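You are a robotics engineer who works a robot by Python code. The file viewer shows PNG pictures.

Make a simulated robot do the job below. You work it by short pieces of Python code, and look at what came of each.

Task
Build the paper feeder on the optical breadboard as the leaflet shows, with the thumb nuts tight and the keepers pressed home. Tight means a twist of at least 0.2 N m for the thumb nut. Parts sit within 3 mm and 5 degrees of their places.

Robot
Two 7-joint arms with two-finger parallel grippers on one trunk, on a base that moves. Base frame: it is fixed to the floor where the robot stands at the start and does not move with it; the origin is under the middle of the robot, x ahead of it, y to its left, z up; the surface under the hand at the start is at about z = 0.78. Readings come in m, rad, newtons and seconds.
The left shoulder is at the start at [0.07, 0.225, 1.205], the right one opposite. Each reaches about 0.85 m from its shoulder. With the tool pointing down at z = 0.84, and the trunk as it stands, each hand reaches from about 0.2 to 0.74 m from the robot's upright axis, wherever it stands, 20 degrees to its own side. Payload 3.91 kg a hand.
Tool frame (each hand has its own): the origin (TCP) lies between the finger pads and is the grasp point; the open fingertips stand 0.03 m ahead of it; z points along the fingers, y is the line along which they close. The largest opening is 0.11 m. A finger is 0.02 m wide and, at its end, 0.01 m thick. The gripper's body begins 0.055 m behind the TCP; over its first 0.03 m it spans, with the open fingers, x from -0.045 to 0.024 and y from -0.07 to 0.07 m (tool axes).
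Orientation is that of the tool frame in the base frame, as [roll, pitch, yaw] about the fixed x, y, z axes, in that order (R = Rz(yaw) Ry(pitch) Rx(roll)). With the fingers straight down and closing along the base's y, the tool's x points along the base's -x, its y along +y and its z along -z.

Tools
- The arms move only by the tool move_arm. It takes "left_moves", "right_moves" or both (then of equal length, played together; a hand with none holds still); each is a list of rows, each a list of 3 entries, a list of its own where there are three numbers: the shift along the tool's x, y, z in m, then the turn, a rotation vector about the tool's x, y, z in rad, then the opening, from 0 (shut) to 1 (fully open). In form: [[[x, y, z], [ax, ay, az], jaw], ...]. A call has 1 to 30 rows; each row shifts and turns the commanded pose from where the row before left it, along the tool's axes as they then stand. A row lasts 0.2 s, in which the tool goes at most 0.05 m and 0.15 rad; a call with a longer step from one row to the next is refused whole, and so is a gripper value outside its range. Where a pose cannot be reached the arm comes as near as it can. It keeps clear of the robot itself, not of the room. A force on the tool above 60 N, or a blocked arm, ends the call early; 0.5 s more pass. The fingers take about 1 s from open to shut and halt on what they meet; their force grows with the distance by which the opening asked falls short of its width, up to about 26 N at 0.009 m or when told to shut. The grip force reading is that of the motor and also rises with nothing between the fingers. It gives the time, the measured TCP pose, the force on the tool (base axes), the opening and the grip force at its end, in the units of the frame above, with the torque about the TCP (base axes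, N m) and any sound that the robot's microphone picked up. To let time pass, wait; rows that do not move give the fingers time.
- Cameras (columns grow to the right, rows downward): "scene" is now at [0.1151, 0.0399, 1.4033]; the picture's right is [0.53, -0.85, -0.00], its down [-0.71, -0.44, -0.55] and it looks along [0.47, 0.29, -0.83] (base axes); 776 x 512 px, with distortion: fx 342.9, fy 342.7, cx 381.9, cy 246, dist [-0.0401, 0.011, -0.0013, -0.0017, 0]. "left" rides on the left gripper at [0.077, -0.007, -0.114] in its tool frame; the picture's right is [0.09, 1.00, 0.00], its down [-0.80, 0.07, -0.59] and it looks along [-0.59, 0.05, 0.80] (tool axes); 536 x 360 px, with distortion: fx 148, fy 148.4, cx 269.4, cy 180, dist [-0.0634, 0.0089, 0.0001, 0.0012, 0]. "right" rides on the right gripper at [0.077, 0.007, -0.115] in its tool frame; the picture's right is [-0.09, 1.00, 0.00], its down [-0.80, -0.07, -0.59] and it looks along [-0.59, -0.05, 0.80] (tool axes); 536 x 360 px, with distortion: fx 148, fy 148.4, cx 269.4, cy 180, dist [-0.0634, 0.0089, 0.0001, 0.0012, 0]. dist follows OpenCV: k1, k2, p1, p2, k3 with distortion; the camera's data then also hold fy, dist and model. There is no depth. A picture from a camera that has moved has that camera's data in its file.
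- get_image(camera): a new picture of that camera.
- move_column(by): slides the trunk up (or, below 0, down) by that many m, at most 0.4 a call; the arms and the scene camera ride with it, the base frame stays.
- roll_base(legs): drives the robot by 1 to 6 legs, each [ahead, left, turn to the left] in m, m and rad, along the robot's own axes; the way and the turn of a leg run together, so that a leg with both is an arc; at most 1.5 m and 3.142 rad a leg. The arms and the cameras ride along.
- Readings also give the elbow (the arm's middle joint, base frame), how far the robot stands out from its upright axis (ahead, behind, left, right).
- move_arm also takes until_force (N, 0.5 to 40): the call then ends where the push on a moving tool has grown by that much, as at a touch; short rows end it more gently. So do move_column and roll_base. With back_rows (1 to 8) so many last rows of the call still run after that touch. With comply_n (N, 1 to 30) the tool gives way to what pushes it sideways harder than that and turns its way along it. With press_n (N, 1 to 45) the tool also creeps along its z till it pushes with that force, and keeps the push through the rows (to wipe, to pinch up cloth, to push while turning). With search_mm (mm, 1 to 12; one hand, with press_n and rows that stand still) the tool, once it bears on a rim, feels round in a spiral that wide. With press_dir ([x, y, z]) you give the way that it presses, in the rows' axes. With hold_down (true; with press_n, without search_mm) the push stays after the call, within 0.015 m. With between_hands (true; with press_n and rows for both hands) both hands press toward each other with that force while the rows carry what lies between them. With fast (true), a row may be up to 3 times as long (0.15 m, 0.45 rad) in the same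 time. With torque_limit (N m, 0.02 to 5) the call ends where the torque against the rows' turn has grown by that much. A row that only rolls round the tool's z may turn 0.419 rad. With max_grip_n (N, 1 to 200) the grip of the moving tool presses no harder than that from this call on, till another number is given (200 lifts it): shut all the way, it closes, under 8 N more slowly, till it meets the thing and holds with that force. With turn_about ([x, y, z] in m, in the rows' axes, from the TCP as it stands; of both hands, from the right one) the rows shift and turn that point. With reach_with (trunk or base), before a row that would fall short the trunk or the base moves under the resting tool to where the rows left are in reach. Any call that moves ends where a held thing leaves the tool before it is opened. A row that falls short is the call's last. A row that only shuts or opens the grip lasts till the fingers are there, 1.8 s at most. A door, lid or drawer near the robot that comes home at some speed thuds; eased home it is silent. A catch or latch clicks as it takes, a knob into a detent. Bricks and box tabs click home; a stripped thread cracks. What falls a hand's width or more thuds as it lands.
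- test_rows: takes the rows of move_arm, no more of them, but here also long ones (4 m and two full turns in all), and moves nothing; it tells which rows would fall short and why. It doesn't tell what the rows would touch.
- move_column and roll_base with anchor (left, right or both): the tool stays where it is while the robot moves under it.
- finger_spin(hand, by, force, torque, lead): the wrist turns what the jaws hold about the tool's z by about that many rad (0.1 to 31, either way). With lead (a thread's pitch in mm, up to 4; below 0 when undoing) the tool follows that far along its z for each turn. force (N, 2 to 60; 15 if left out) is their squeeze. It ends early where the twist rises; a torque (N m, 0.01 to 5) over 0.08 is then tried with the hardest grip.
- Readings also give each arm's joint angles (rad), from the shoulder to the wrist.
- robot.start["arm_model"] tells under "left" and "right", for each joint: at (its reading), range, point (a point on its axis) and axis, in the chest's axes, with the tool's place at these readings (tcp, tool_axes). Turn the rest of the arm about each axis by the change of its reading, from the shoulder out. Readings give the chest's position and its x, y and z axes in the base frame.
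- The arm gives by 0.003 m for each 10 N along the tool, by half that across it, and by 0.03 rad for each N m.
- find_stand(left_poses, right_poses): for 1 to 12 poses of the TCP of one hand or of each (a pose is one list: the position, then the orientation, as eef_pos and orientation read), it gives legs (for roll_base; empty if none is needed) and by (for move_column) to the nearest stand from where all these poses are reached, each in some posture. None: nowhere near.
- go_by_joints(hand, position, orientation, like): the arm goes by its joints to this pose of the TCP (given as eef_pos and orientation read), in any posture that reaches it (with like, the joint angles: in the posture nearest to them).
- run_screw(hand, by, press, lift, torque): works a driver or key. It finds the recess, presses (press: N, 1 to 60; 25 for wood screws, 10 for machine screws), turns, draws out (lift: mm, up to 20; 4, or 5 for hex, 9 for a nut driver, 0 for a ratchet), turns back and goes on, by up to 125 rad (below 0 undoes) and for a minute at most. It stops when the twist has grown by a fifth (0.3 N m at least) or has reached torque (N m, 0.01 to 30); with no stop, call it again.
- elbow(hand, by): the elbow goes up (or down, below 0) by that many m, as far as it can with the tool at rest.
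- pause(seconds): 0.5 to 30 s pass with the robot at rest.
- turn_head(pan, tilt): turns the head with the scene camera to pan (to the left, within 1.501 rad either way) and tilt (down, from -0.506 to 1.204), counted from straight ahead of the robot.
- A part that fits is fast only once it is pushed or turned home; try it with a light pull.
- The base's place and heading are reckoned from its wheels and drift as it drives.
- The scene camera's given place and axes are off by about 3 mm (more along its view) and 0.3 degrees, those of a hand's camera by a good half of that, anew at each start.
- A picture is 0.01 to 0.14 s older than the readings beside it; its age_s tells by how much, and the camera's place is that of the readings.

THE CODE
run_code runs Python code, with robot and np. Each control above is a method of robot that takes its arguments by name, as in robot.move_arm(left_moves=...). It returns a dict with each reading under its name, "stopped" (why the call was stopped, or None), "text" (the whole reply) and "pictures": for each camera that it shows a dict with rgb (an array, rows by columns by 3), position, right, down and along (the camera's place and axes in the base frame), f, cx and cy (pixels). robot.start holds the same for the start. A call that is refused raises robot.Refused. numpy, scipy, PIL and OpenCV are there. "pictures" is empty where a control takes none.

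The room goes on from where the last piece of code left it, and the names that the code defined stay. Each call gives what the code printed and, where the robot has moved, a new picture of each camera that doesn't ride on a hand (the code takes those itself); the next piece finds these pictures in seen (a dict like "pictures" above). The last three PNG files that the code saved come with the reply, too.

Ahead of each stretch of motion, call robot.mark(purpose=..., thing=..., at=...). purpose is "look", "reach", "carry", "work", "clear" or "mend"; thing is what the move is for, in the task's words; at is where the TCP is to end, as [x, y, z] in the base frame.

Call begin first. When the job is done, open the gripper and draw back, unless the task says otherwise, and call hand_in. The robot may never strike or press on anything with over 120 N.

Request:
begin()

```text
The code runs in /workdir/runs/start0.
clock: 0.0
left_eef_pos: [0.4208, 0.4104, 1.0886]
left_orientation: [3.141, -0.003, -3.141]
left_wrist_force: [0.6, -0.4, 0.3]
left_moment: [0.01, -0.01, -0.03]
left_grip_width: 0.1101
left_gripper_force: 0.2
left_joint angles: [-0.253, 2.15, 0.347, 1.843, -1.445, 0.546, 2.056]
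left_elbow: [0.1318, 0.4692, 1.3654]
right_eef_pos: [0.4422, 0.0282, 1.0871]
right_orientation: [-3.14, 0.002, -3.14]
right_wrist_force: [0.5, 1.2, 0.0]
right_moment: [0.0, 0.03, -0.02]
right_grip_width: 0.1099
right_gripper_force: 0.1
right_joint angles: [2.503, 0.019, -2.187, 1.705, -0.848, 0.846, -3.004]
right_elbow: [0.2591, -0.2135, 1.4403]
trunk travel left (down, up): [-0.7, 0.24]
robot x, y, heading: [-0.0005, -0.0023, -0.003]
stands out: [0.489, 0.265, 0.554, 0.29]
chest position: [0.0043, 0.0016, 1.2044]
chest axes: [[1.0, 0.0, -0.0035], [0.0, 1.0, -0.002], [0.0035, 0.002, 1.0]]
head pan, tilt: [0.553, 0.984]
at 0 s; pictures: scene
```

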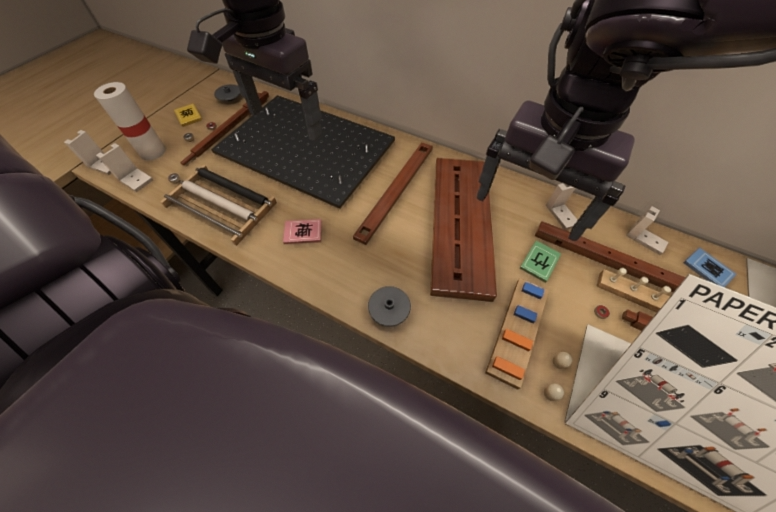

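```python
import numpy as np, cv2, os
from PIL import Image
print(robot.start.keys())
print(robot.start['arm_model'])
def save(p,name,scale=2):
    im=Image.fromarray(p['rgb'])
    im=im.resize((im.width*scale,im.height*scale),Image.LANCZOS)
    im.save(name)
pics={}
for c in ['scene','left','right']:
    r=robot.get_image(camera=c)
    p=r['pictures'][c]
    pics['s_'+c]=p
    print({k:v for k,v in p.items() if k!='rgb'})
    save(p,c+'.png',2)
print(os.getcwd(), os.listdir('.'))
```

```text
dict_keys(['stopped', 'text', 'clock', 'left_eef_pos', 'left_orientation', 'left_wrist_force', 'left_moment', 'left_grip_width', 'left_gripper_force', 'left_joint angles', 'left_elbow', 'right_eef_pos', 'right_orientation', 'right_wrist_force', 'right_moment', 'right_grip_width', 'right_gripper_force', 'right_joint angles', 'right_elbow', 'trunk travel left (down, up)', 'robot x, y, heading', 'stands out', 'chest position', 'chest axes', 'head pan, tilt', 'pictures', 'arm_model'])
{'left': {'at': [-0.25342, 2.15059, 0.34662, 1.84324, -1.44583, 0.54646, 2.0553], 'range': [[-1.15192, 2.96706], [-0.40143, 2.56563], [-2.56563, 2.56563], [0.03491, 2.51327], [-1.46608, 1.46608], [-2.00713, 2.00713], [-3.00197, 3.00197]], 'point': [[0.0658, 0.1526, 0.0007], [0.0658, 0.2226, 0.0009], [0.078, 0.2978, 0.0488], [0.126, 0.4696, 0.1615], [0.393, 0.3695, 0.1428], [0.4115, 0.4041, 0.0789], [0.4118, 0.4043, 0.0239]], 'axis': [[0.0, -1.0, -0.002], [0.969, 0.0005, -0.2472], [-0.1355, -0.8355, -0.5325], [0.1347, 0.5169, -0.8454], [-0.3945, -0.7546, -0.5243], [-0.8851, 0.4655, -0.0039], [-0.006, -0.0031, 1.0]], 'slides': [False, False, False, False, False, False, False], 'tcp': [0.4126, 0.4047, -0.1111], 'tool_axes': [[-1.0, -0.0003, -0.006], [-0.0004, 1.0, 0.0031], [0.006, 0.0031, -1.0]]}, 'right': {'at':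 [2.50245, 0.01972, -2.18777, 1.70554, -0.84753, 0.84614, -3.00458], 'range': [[-1.15192, 2.96706], [-0.40143, 2.56563], [-2.56563, 2.56563], [0.03491, 2.51327], [-1.46608, 1.46608], [-2.00713, 2.00713], [-3.00197, 3.00197]], 'point': [[0.0658, -0.1574, 0.0001], [0.0658, -0.2274, 0.0], [0.1192, -0.2293, 0.0724], [0.2533, -0.2174, 0.2348], [0.3778, 0.0156, 0.1261], [0.4338, 0.0235, 0.0768], [0.4341, 0.0236, 0.0218]], 'axis': [[0.0, -1.0, -0.002], [0.8047, 0.0012, -0.5937], [0.5936, -0.0213, 0.8045], [-0.6496, 0.5774, 0.4946], [0.652, 0.0885, 0.753], [-0.1367, 0.9906, 0.002], [0.0062, 0.0029, -1.0]], 'slides': [False, False, False, False, False, False, False], 'tcp': [0.435, 0.024, -0.1132], 'tool_axes': [[-1.0, -0.0001, -0.0062], [-0.0001, 1.0, 0.0029], [0.0062, 0.0029, -1.0]]}}
{'position': array([0.1151, 0.0399, 1.4033]), 'right': array([ 5.251e-01, -8.510e-01, -2.000e-04]), 'down': array([-0.7104, -0.4382, -0.5507]), 'along': array([ 0.4686,  0.2893, -0.8347]), 'f': 342.9, 'cx': 381.9, 'cy': 246.0, 'fy': 342.7, 'dist': array([-0.0401,  0.011 , -0.0013, -0.0017,  0.    ]), 'model': 'radial', 'age_s': 0.029}
{'position': array([0.3435, 0.4012, 1.2025]), 'right': array([-0.0904,  0.9959, -0.0014]), 'down': array([0.8024, 0.0736, 0.5923]), 'along': array([ 0.59  ,  0.0524, -0.8057]), 'f': 148.0, 'cx': 269.4, 'cy': 180.0, 'fy': 148.4, 'dist': array([-0.0634,  0.0089,  0.0001,  0.0012,  0.    ]), 'model': 'radial', 'age_s': 0.019}
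{'position': array([0.3653, 0.0357, 1.2028]), 'right': array([ 0.0898,  0.9959, -0.0018]), 'down': array([ 0.8011, -0.0712,  0.5943]), 'along': array([ 0.5919, -0.0548, -0.8042]), 'f': 148.0, 'cx': 269.4, 'cy': 180.0, 'fy': 148.4, 'dist': array([-0.0634,  0.0089,  0.0001,  0.0012,  0.    ]), 'model': 'radial', 'age_s': 0.026}
/workdir/runs/start0 ['now.json', '.link', '.new', '.mark', 'scene.png', '.shown', 'printed.txt', 'left.png', 'pics', 'right.png']
at 0 s; pictures: scene.png, left.png, right.png
```

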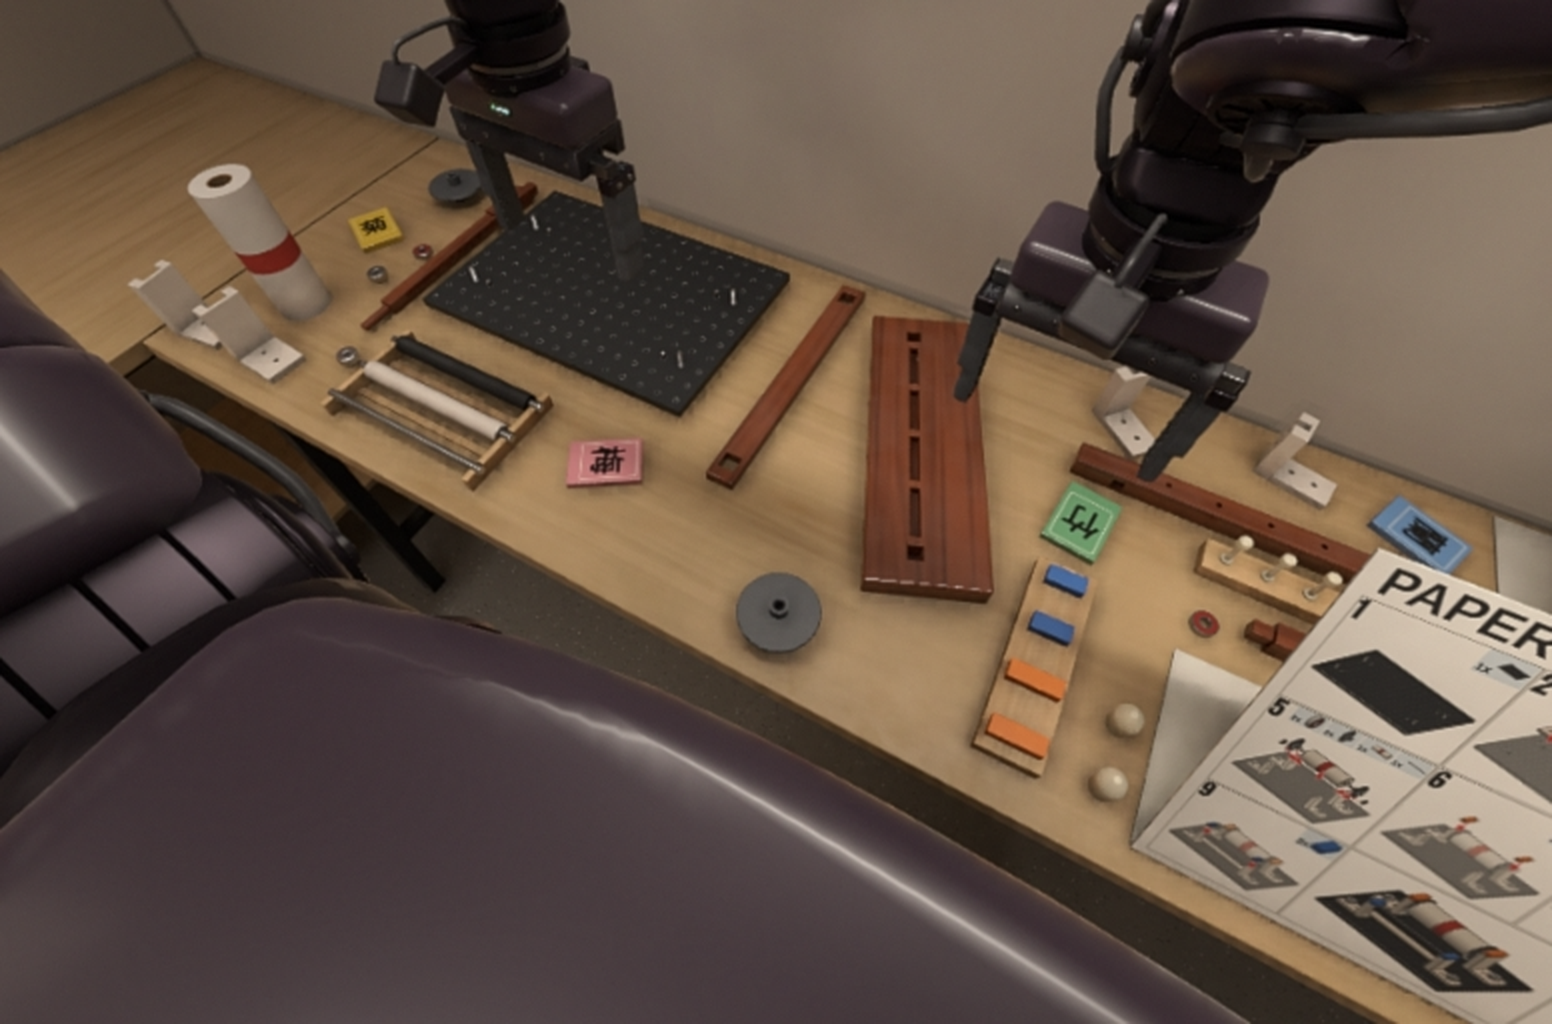

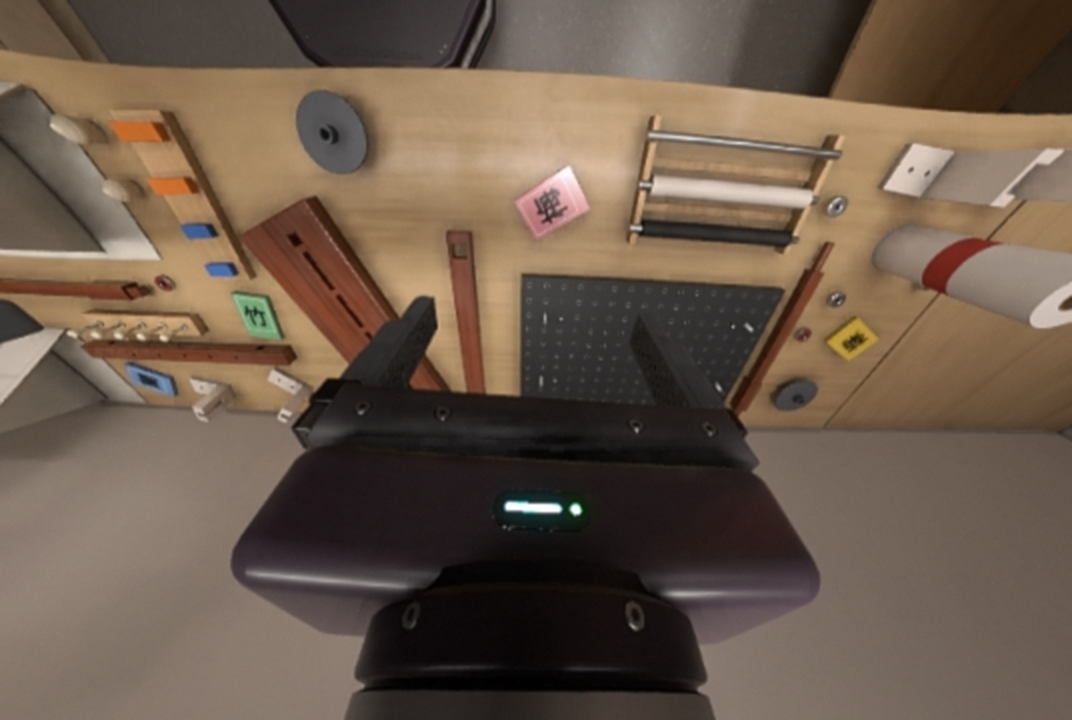

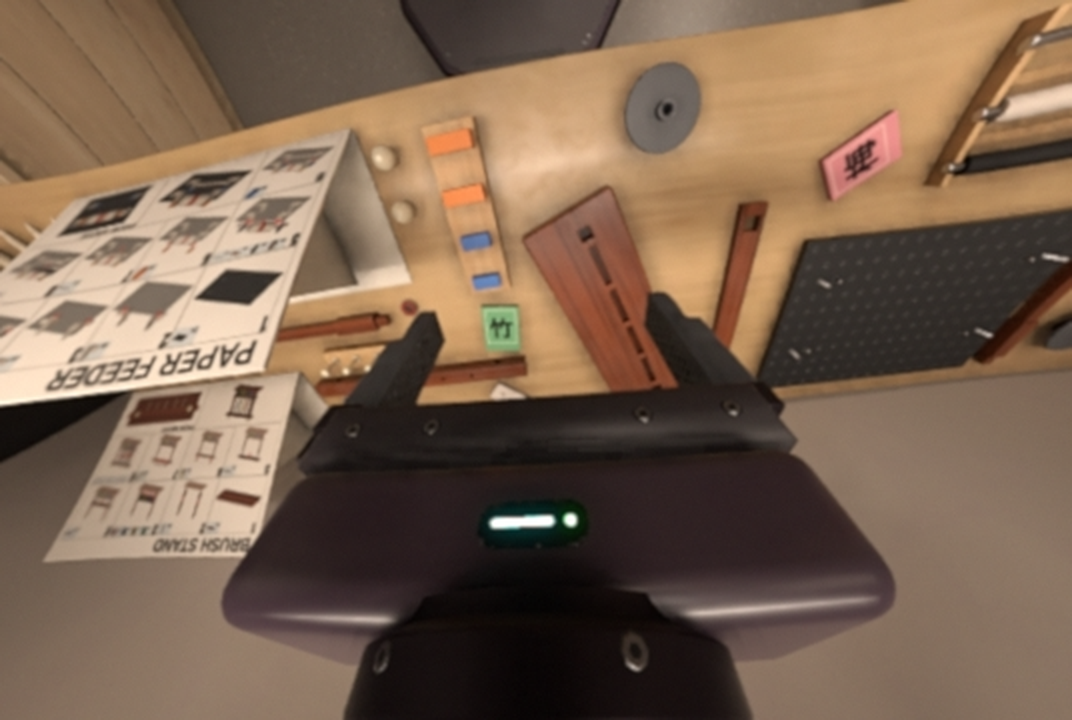

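```python
from scipy.spatial.transform import Rotation as Rot
def K(p): return np.array([[p['f'],0,p['cx']],[0,p.get('fy',p['f']),p['cy']],[0,0,1.]])
def RC(p):
    M=np.array([p['right'],p['down'],p['along']],float).T
    u,s,vt=np.linalg.svd(M); return u@vt
def ray(p,u,v):
    xy=cv2.undistortPointsIter(np.array([[[u,v]]],float),K(p),np.array(p['dist'],float),None,None,(3,100,1e-9))[0,0]
    d=RC(p)@np.array([xy[0],xy[1],1.]); return d/np.linalg.norm(d)
def hit(p,u,v,z=0.78):
    d=ray(p,u,v); o=np.array(p['position']); return o+d*(z-o[2])/d[2]
def proj(p,X):
    X=np.atleast_2d(np.array(X,float)); c=(X-np.array(p['position']))@RC(p)
    uv,_=cv2.projectPoints(c,np.zeros(3),np.zeros(3),K(p),np.array(p['dist'],float)); return uv[:,0]
def tri(obs):
    A=np.zeros((3,3));b=np.zeros(3)
    for p,u,v in obs:
        d=ray(p,u,v);M=np.eye(3)-np.outer(d,d);A+=M;b+=M@np.array(p['position'])
    X=np.linalg.solve(A,b)
    return X,[np.round(proj(p,X)[0]-[u,v],1) for p,u,v in obs]
np.set_printoptions(precision=4,suppress=True,linewidth=160)
s=pics['s_scene'];R_=pics['s_right']
print(tri([(s,1380/2,549/2),(R_,265/2,371/2)]))
print(tri([(s,1133/2,847/2),(R_,350/2,130/2)]))
robot.mark(purpose='look',thing='leaflet',at=[0.4422,0.0282,1.0871])
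r=robot.turn_head(pan=-0.9,tilt=0.85)
print(r['text'])
p=robot.get_image(camera='scene')['pictures']['scene'];pics['leaf1']=p
save(p,'scene.png',2)
```

```text
(array([ 0.4768, -0.1781,  1.0435]), [array([-1.4,  1.1]), array([-0.5,  1.3])])
(array([ 0.3233, -0.1845,  0.7851]), [array([-1.5, -0.2]), array([-0.8,  0.4])])
clock: 2.0
left_eef_pos: [0.421, 0.4104, 1.0886]
left_orientation: [-3.141, -0.003, -3.141]
left_wrist_force: [-0.5, 0.9, 0.3]
left_moment: [0.04, -0.01, -0.01]
left_grip_width: 0.1101
left_gripper_force: 0.0
left_joint angles: [-0.255, 2.152, 0.347, 1.841, -1.445, 0.548, 2.054]
left_elbow: [0.1318, 0.4692, 1.3654]
right_eef_pos: [0.4423, 0.0281, 1.0871]
right_orientation: [-3.14, 0.0, -3.14]
right_wrist_force: [0.5, -0.4, 0.2]
right_moment: [0.03, -0.01, -0.03]
right_grip_width: 0.1099
right_gripper_force: 0.1
right_joint angles: [2.503, 0.017, -2.189, 1.703, -0.848, 0.848, -3.005]
right_elbow: [0.2573, -0.2155, 1.4413]
trunk travel left (down, up): [-0.7, 0.24]
robot x, y, heading: [-0.0005, -0.0023, -0.003]
stands out: [0.489, 0.265, 0.554, 0.29]
chest position: [0.0044, 0.0015, 1.2044]
chest axes: [[1.0, 0.0, -0.0035], [0.0, 1.0, -0.0019], [0.0035, 0.0019, 1.0]]
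head pan, tilt: [-0.901, 0.852]
at 2 s; pictures: scene, scene.png
```

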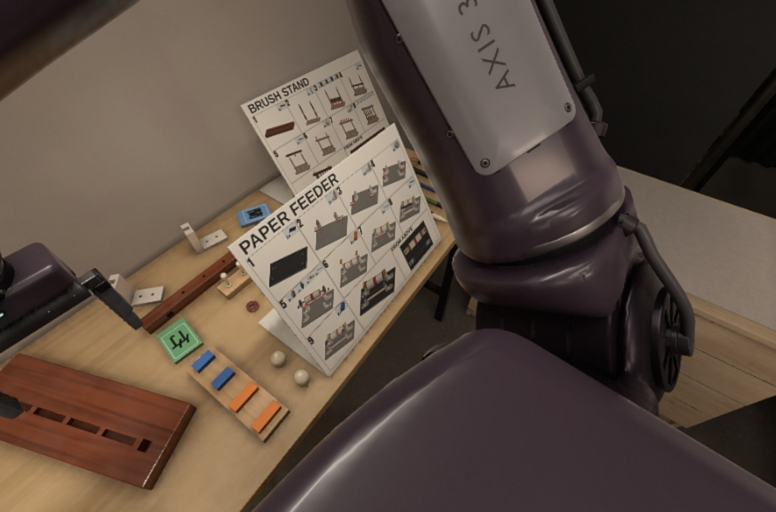

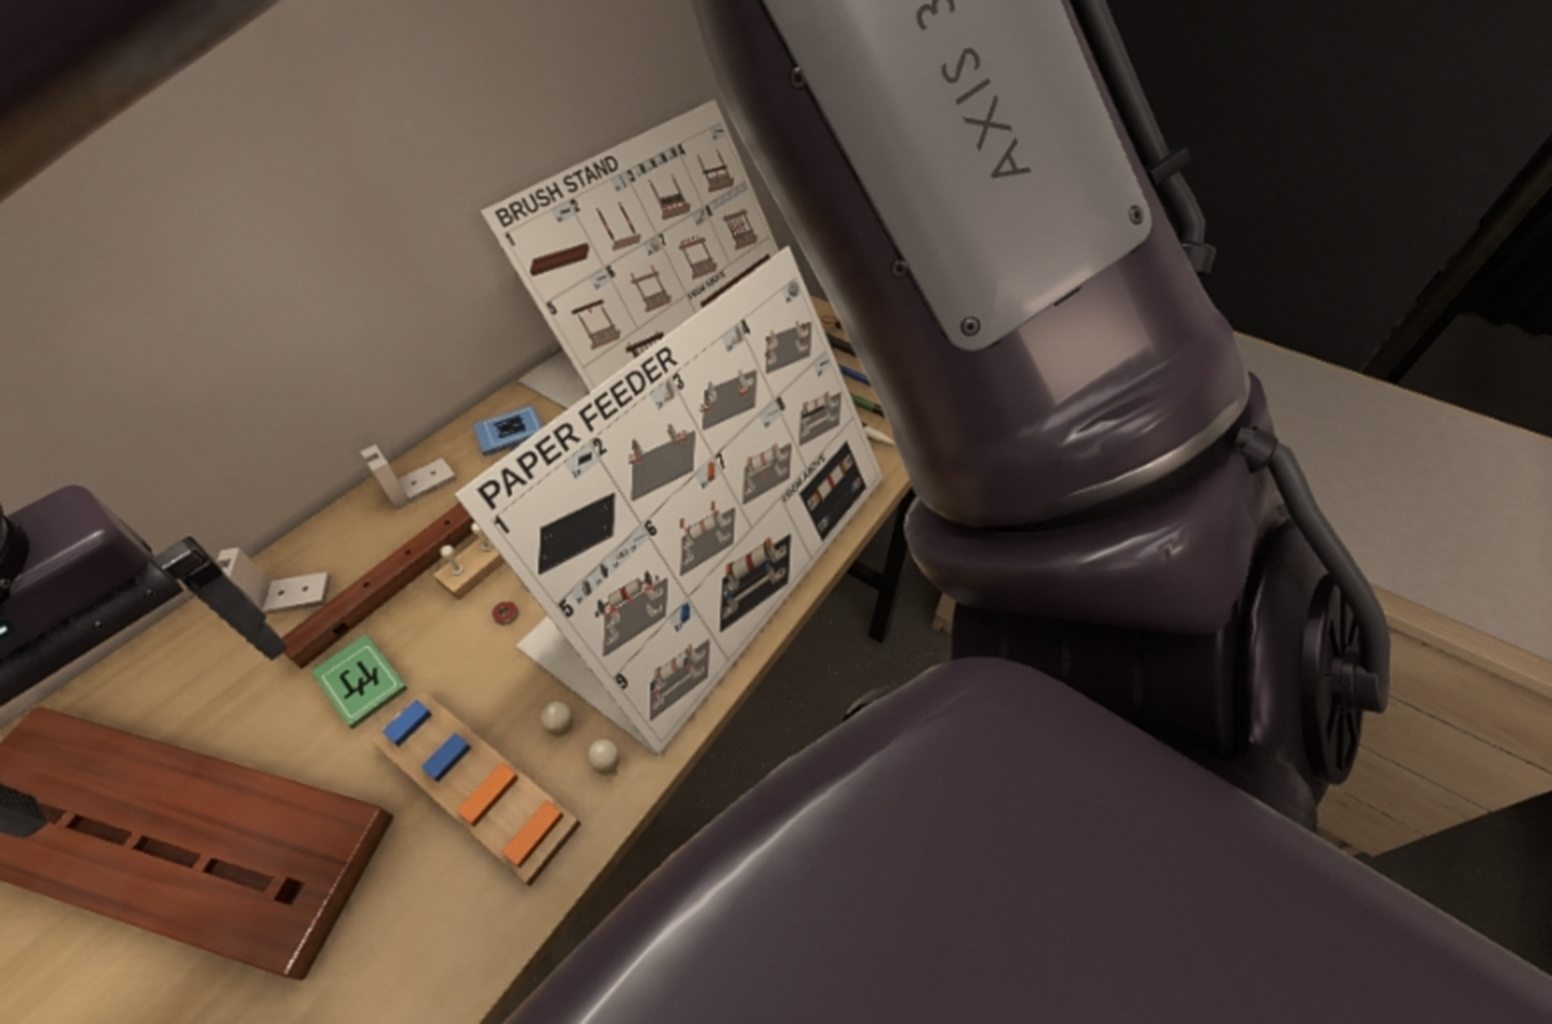

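```python
p=pics['leaf1']
TL,e=tri([(s,1380/2,549/2),(R_,265/2,371/2),(p,456/2,495/2)]);print(TL,e)
BL,e=tri([(s,1133/2,847/2),(R_,350/2,130/2),(p,661/2,752/2)]);print(BL,e)
BR=hit(p,882/2,482/2,BL[2]);TR=hit(p,788/2,246/2,TL[2]);print(BR,TR)
def rectify(p,O,ex,ey,w,h,res,interp=cv2.INTER_CUBIC):
    W=int(w/res);H=int(h/res)
    a,b=np.meshgrid(np.arange(W)*res,np.arange(H)*res)
    X=np.array(O)+a[...,None]*np.array(ex)+b[...,None]*np.array(ey)
    c=(X.reshape(-1,3)-np.array(p['position']))@RC(p)
    x=c[:,0]/c[:,2];y=c[:,1]/c[:,2];k1,k2,p1,p2,k3=p['dist'];r2=x*x+y*y
    f=1+k1*r2+k2*r2*r2
    xd=x*f+2*p1*x*y+p2*(r2+2*x*x);yd=y*f+p1*(r2+2*y*y)+2*p2*x*y
    u=(xd*p['f']+p['cx']).reshape(H,W).astype(np.float32);v=(yd*p['fy']+p['cy']).reshape(H,W).astype(np.float32)
    u[(c[:,2]<=0).reshape(H,W)]=-1
    return cv2.remap(p['rgb'],u,v,interp)
ex=(TR-TL+BR-BL);w=np.linalg.norm(ex)/2;ex/=2*w
ey=(BL-TL+BR-TR);h=np.linalg.norm(ey)/2;ey/=2*h
print(w,h,ex,ey)
Image.fromarray(rectify(p,TL,ex,ey,w,h,0.0003)).save('a.png')
Image.fromarray(rectify(s,TL,ex,ey,w/2,h,0.00025)).save('b.png')
```

```text
[ 0.474  -0.1747  1.0456] [array([-3.3,  0.8]), array([-0.8,  0.5]), array([ 0.1, -1.5])]
[ 0.3225 -0.185   0.7826] [array([-2. ,  0.6]), array([-0.6,  0.1]), array([-0.5, -1.2])]
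[ 0.3397 -0.5975  0.7826] [ 0.4945 -0.5958  1.0456]
0.41722153611116714 0.30443760436608464 [ 0.0453 -0.999   0.    ] [-0.503  -0.0197 -0.8641]
at 2 s; pictures: a.png, b.png
```

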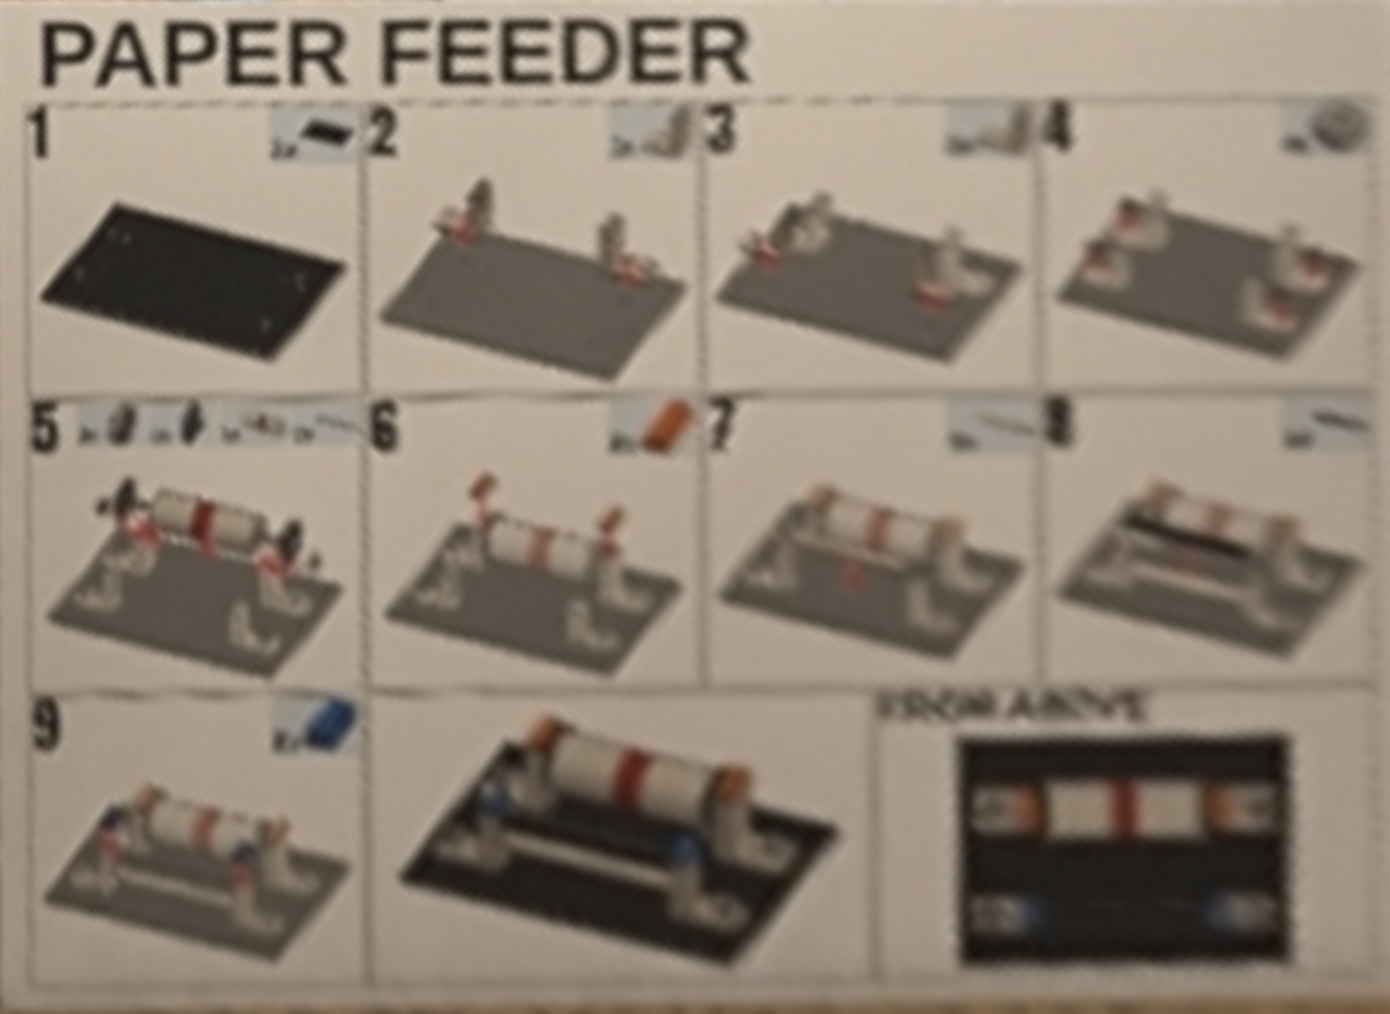

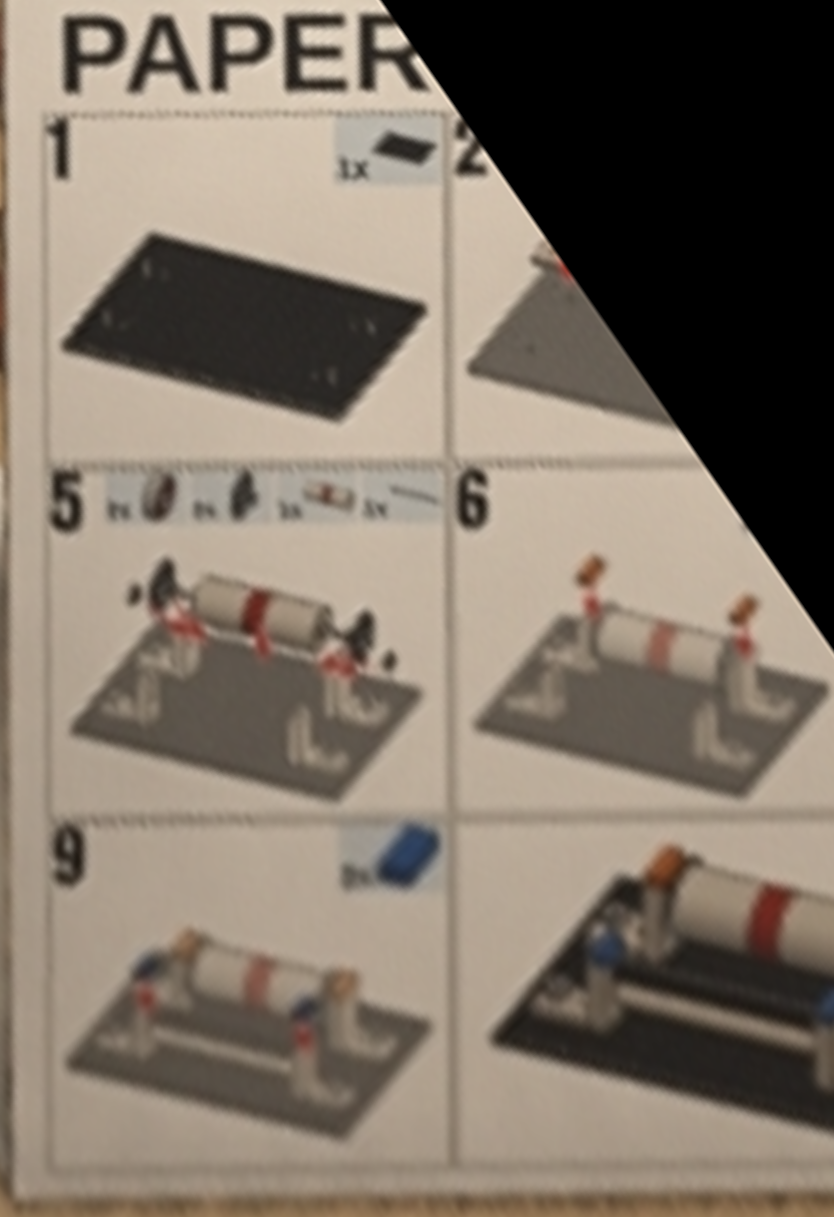

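```python
def top(p,x0,x1,y0,y1,z,res,grid=0.05,name=None):
    im=rectify(p,[x1,y1,z],[0,-1,0],[-1,0,0],y1-y0,x1-x0,res).copy()
    if grid:
        for x in np.arange(np.ceil(x0/grid)*grid,x1,grid):
            v=int(round((x1-x)/res));cv2.line(im,(0,v),(12,v),(0,255,255),1);cv2.putText(im,'%.3f'%x if grid<0.01 else '%.2f'%x,(14,v+4),0,0.4,(0,255,255),1)
            for y in np.arange(np.ceil(y0/grid)*grid,y1,grid):
                u=int(round((y1-y)/res));cv2.circle(im,(u,v),1,(0,255,255),-1)
        for y in np.arange(np.ceil(y0/grid)*grid,y1,grid):
            u=int(round((y1-y)/res));cv2.line(im,(u,0),(u,12),(0,255,255),1);cv2.putText(im,'%.3f'%y if grid<0.01 else '%.2f'%y,(u-16,24),0,0.4,(0,255,255),1)
    if name: Image.fromarray(im).save(name)
    return im
def crop(p,u0,v0,u1,v1,sc,name=None,ticks=10,gain=1.0,gamma=1.0):
    M=np.array([[sc,0,-u0*sc],[0,sc,-v0*sc]],float)
    im=cv2.warpAffine(p['rgb'],M,(int((u1-u0)*sc),int((v1-v0)*sc)),flags=cv2.INTER_CUBIC)
    if gain!=1 or gamma!=1: im=np.clip(255*gain*(im/255.)**gamma,0,255).astype(np.uint8)
    if ticks:
        for u in range(int(np.ceil(u0/ticks)*ticks),int(u1),ticks):
            x=int((u-u0)*sc);cv2.line(im,(x,0),(x,8),(0,255,255),1);cv2.putText(im,str(u),(x-12,20),0,0.38,(0,255,255),1)
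        for v in range(int(np.ceil(v0/ticks)*ticks),int(v1),ticks):
            y=int((v-v0)*sc);cv2.line(im,(0,y),(8,y),(0,255,255),1);cv2.putText(im,str(v),(10,y+4),0,0.38,(0,255,255),1)
    if name: Image.fromarray(im).save(name)
    return im
L_=pics['s_left']
top(s,0.25,0.85,-0.3,1.05,0.78,0.0008,name='a.png')
top(L_,0.25,0.85,-0.3,1.05,0.78,0.0008,name='b.png')
crop(s,55,70,305,250,6,'c.png')
```

```text
at 2 s; pictures: a.png, b.png, c.png
```

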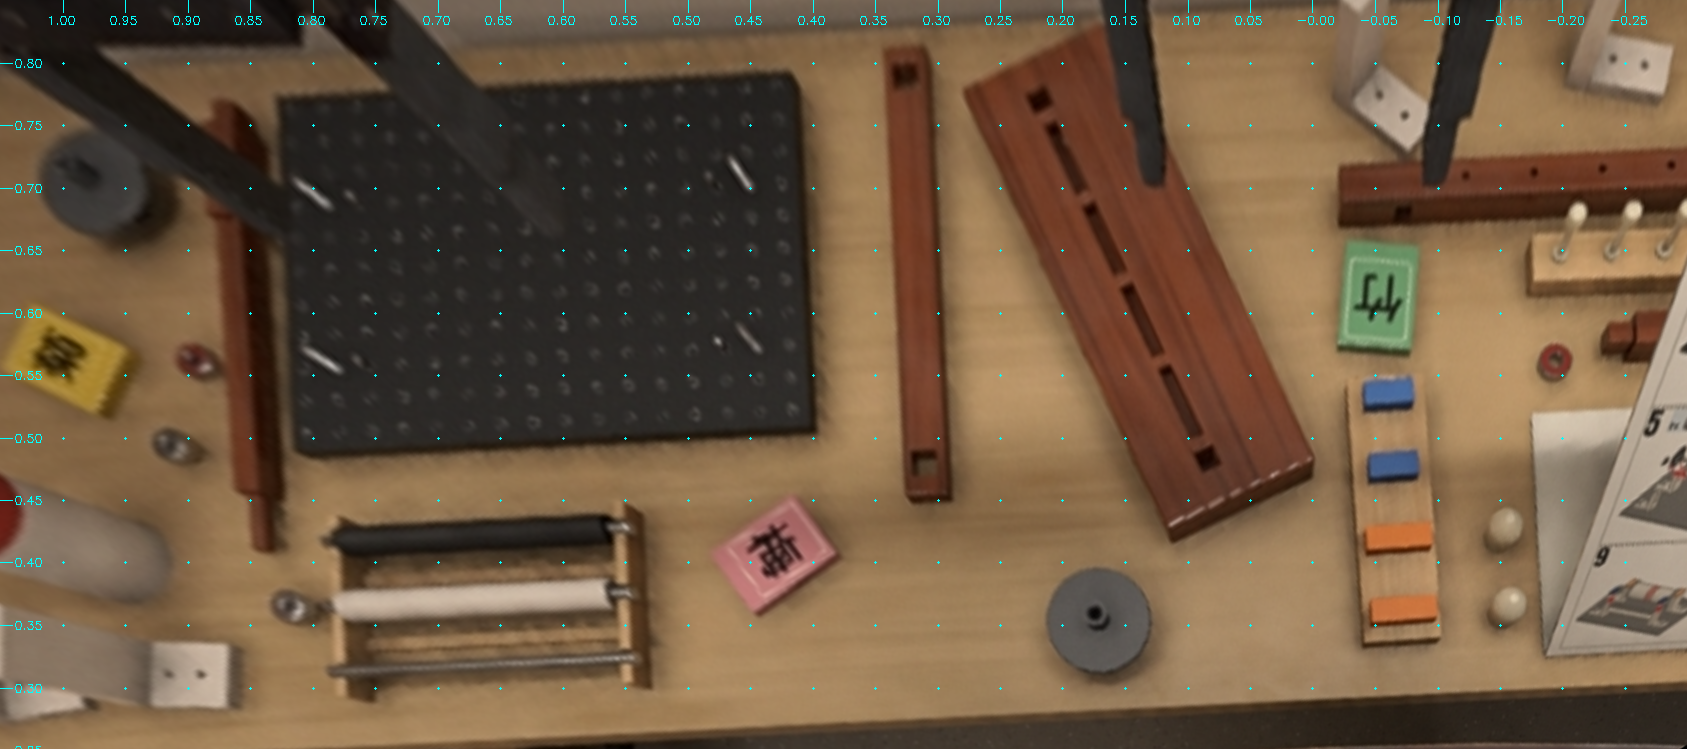

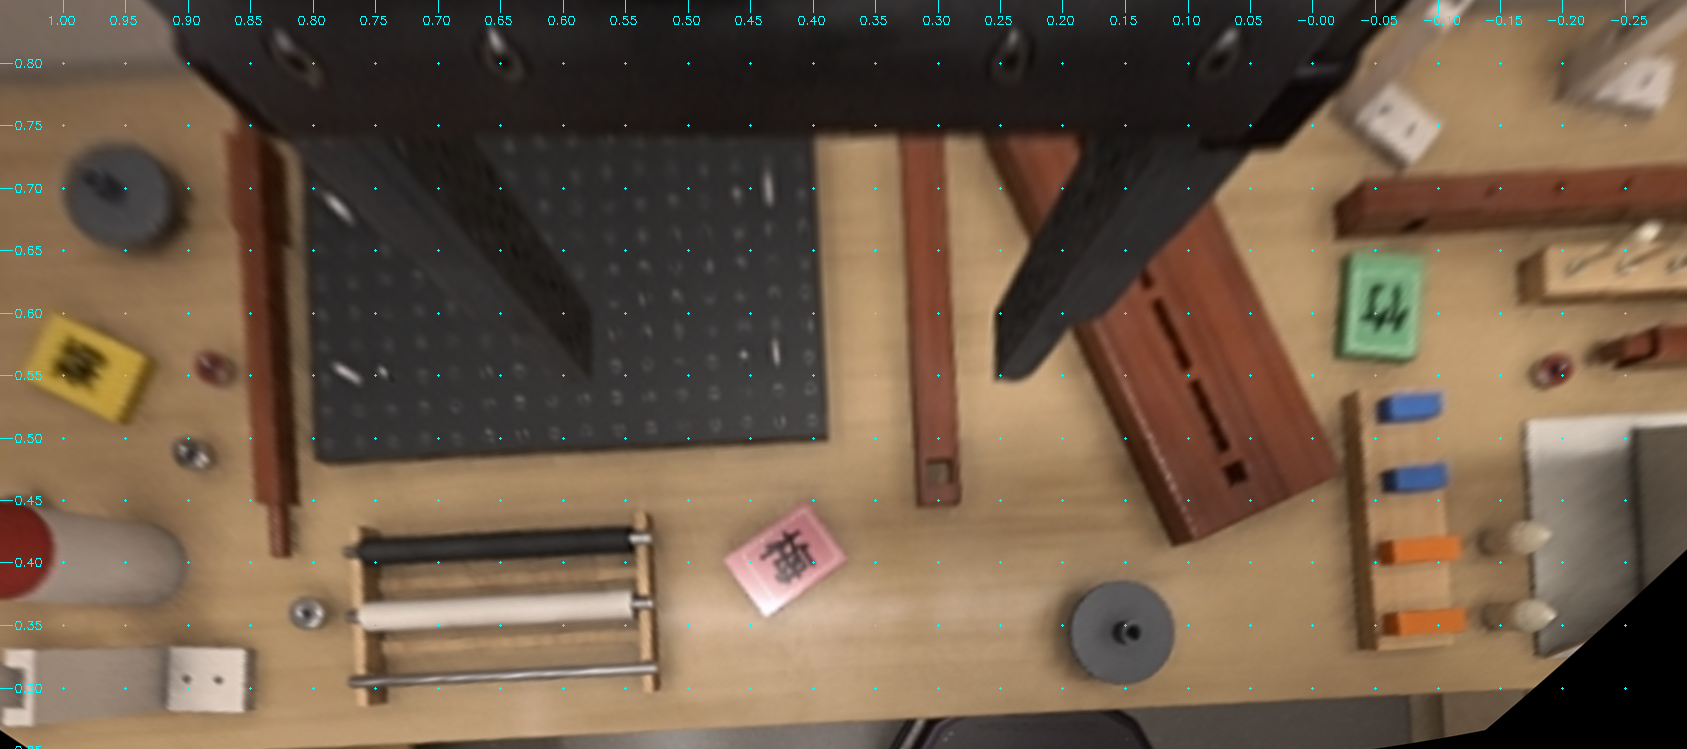

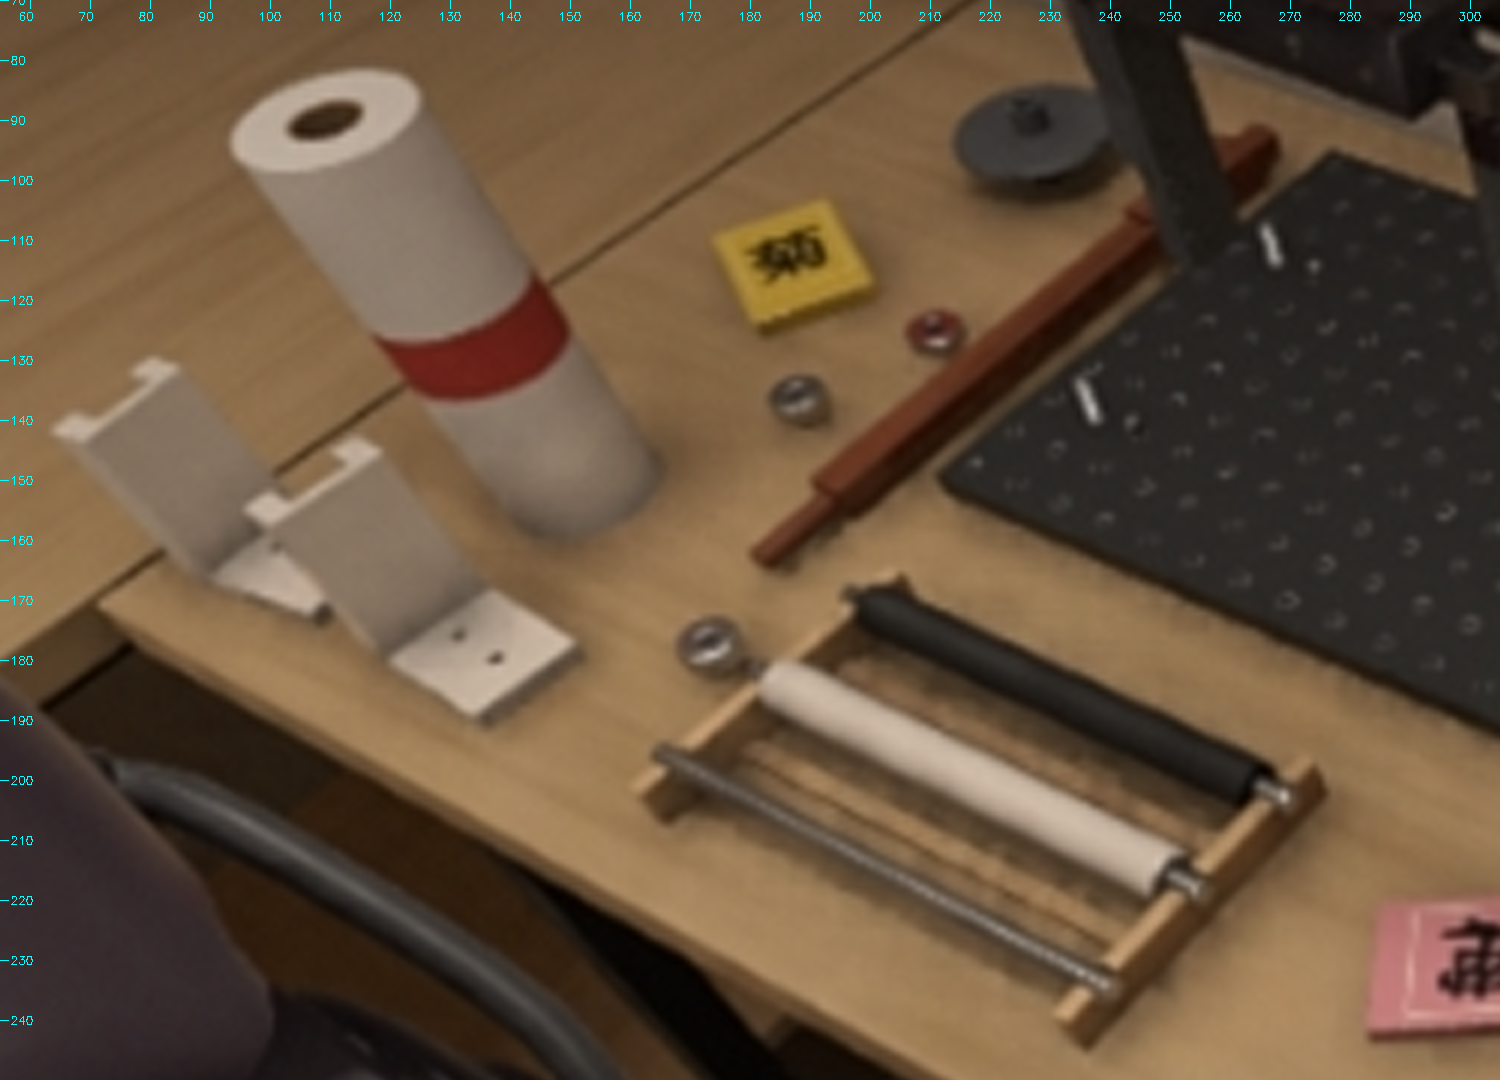

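```python
crop(L_,380,40,536,220,7,'a.png')
crop(s,470,160,740,420,5,'b.png')
crop(pics['leaf1'],90,190,340,450,5,'c.png')
```

```text
at 2 s; pictures: a.png, b.png, c.png
```

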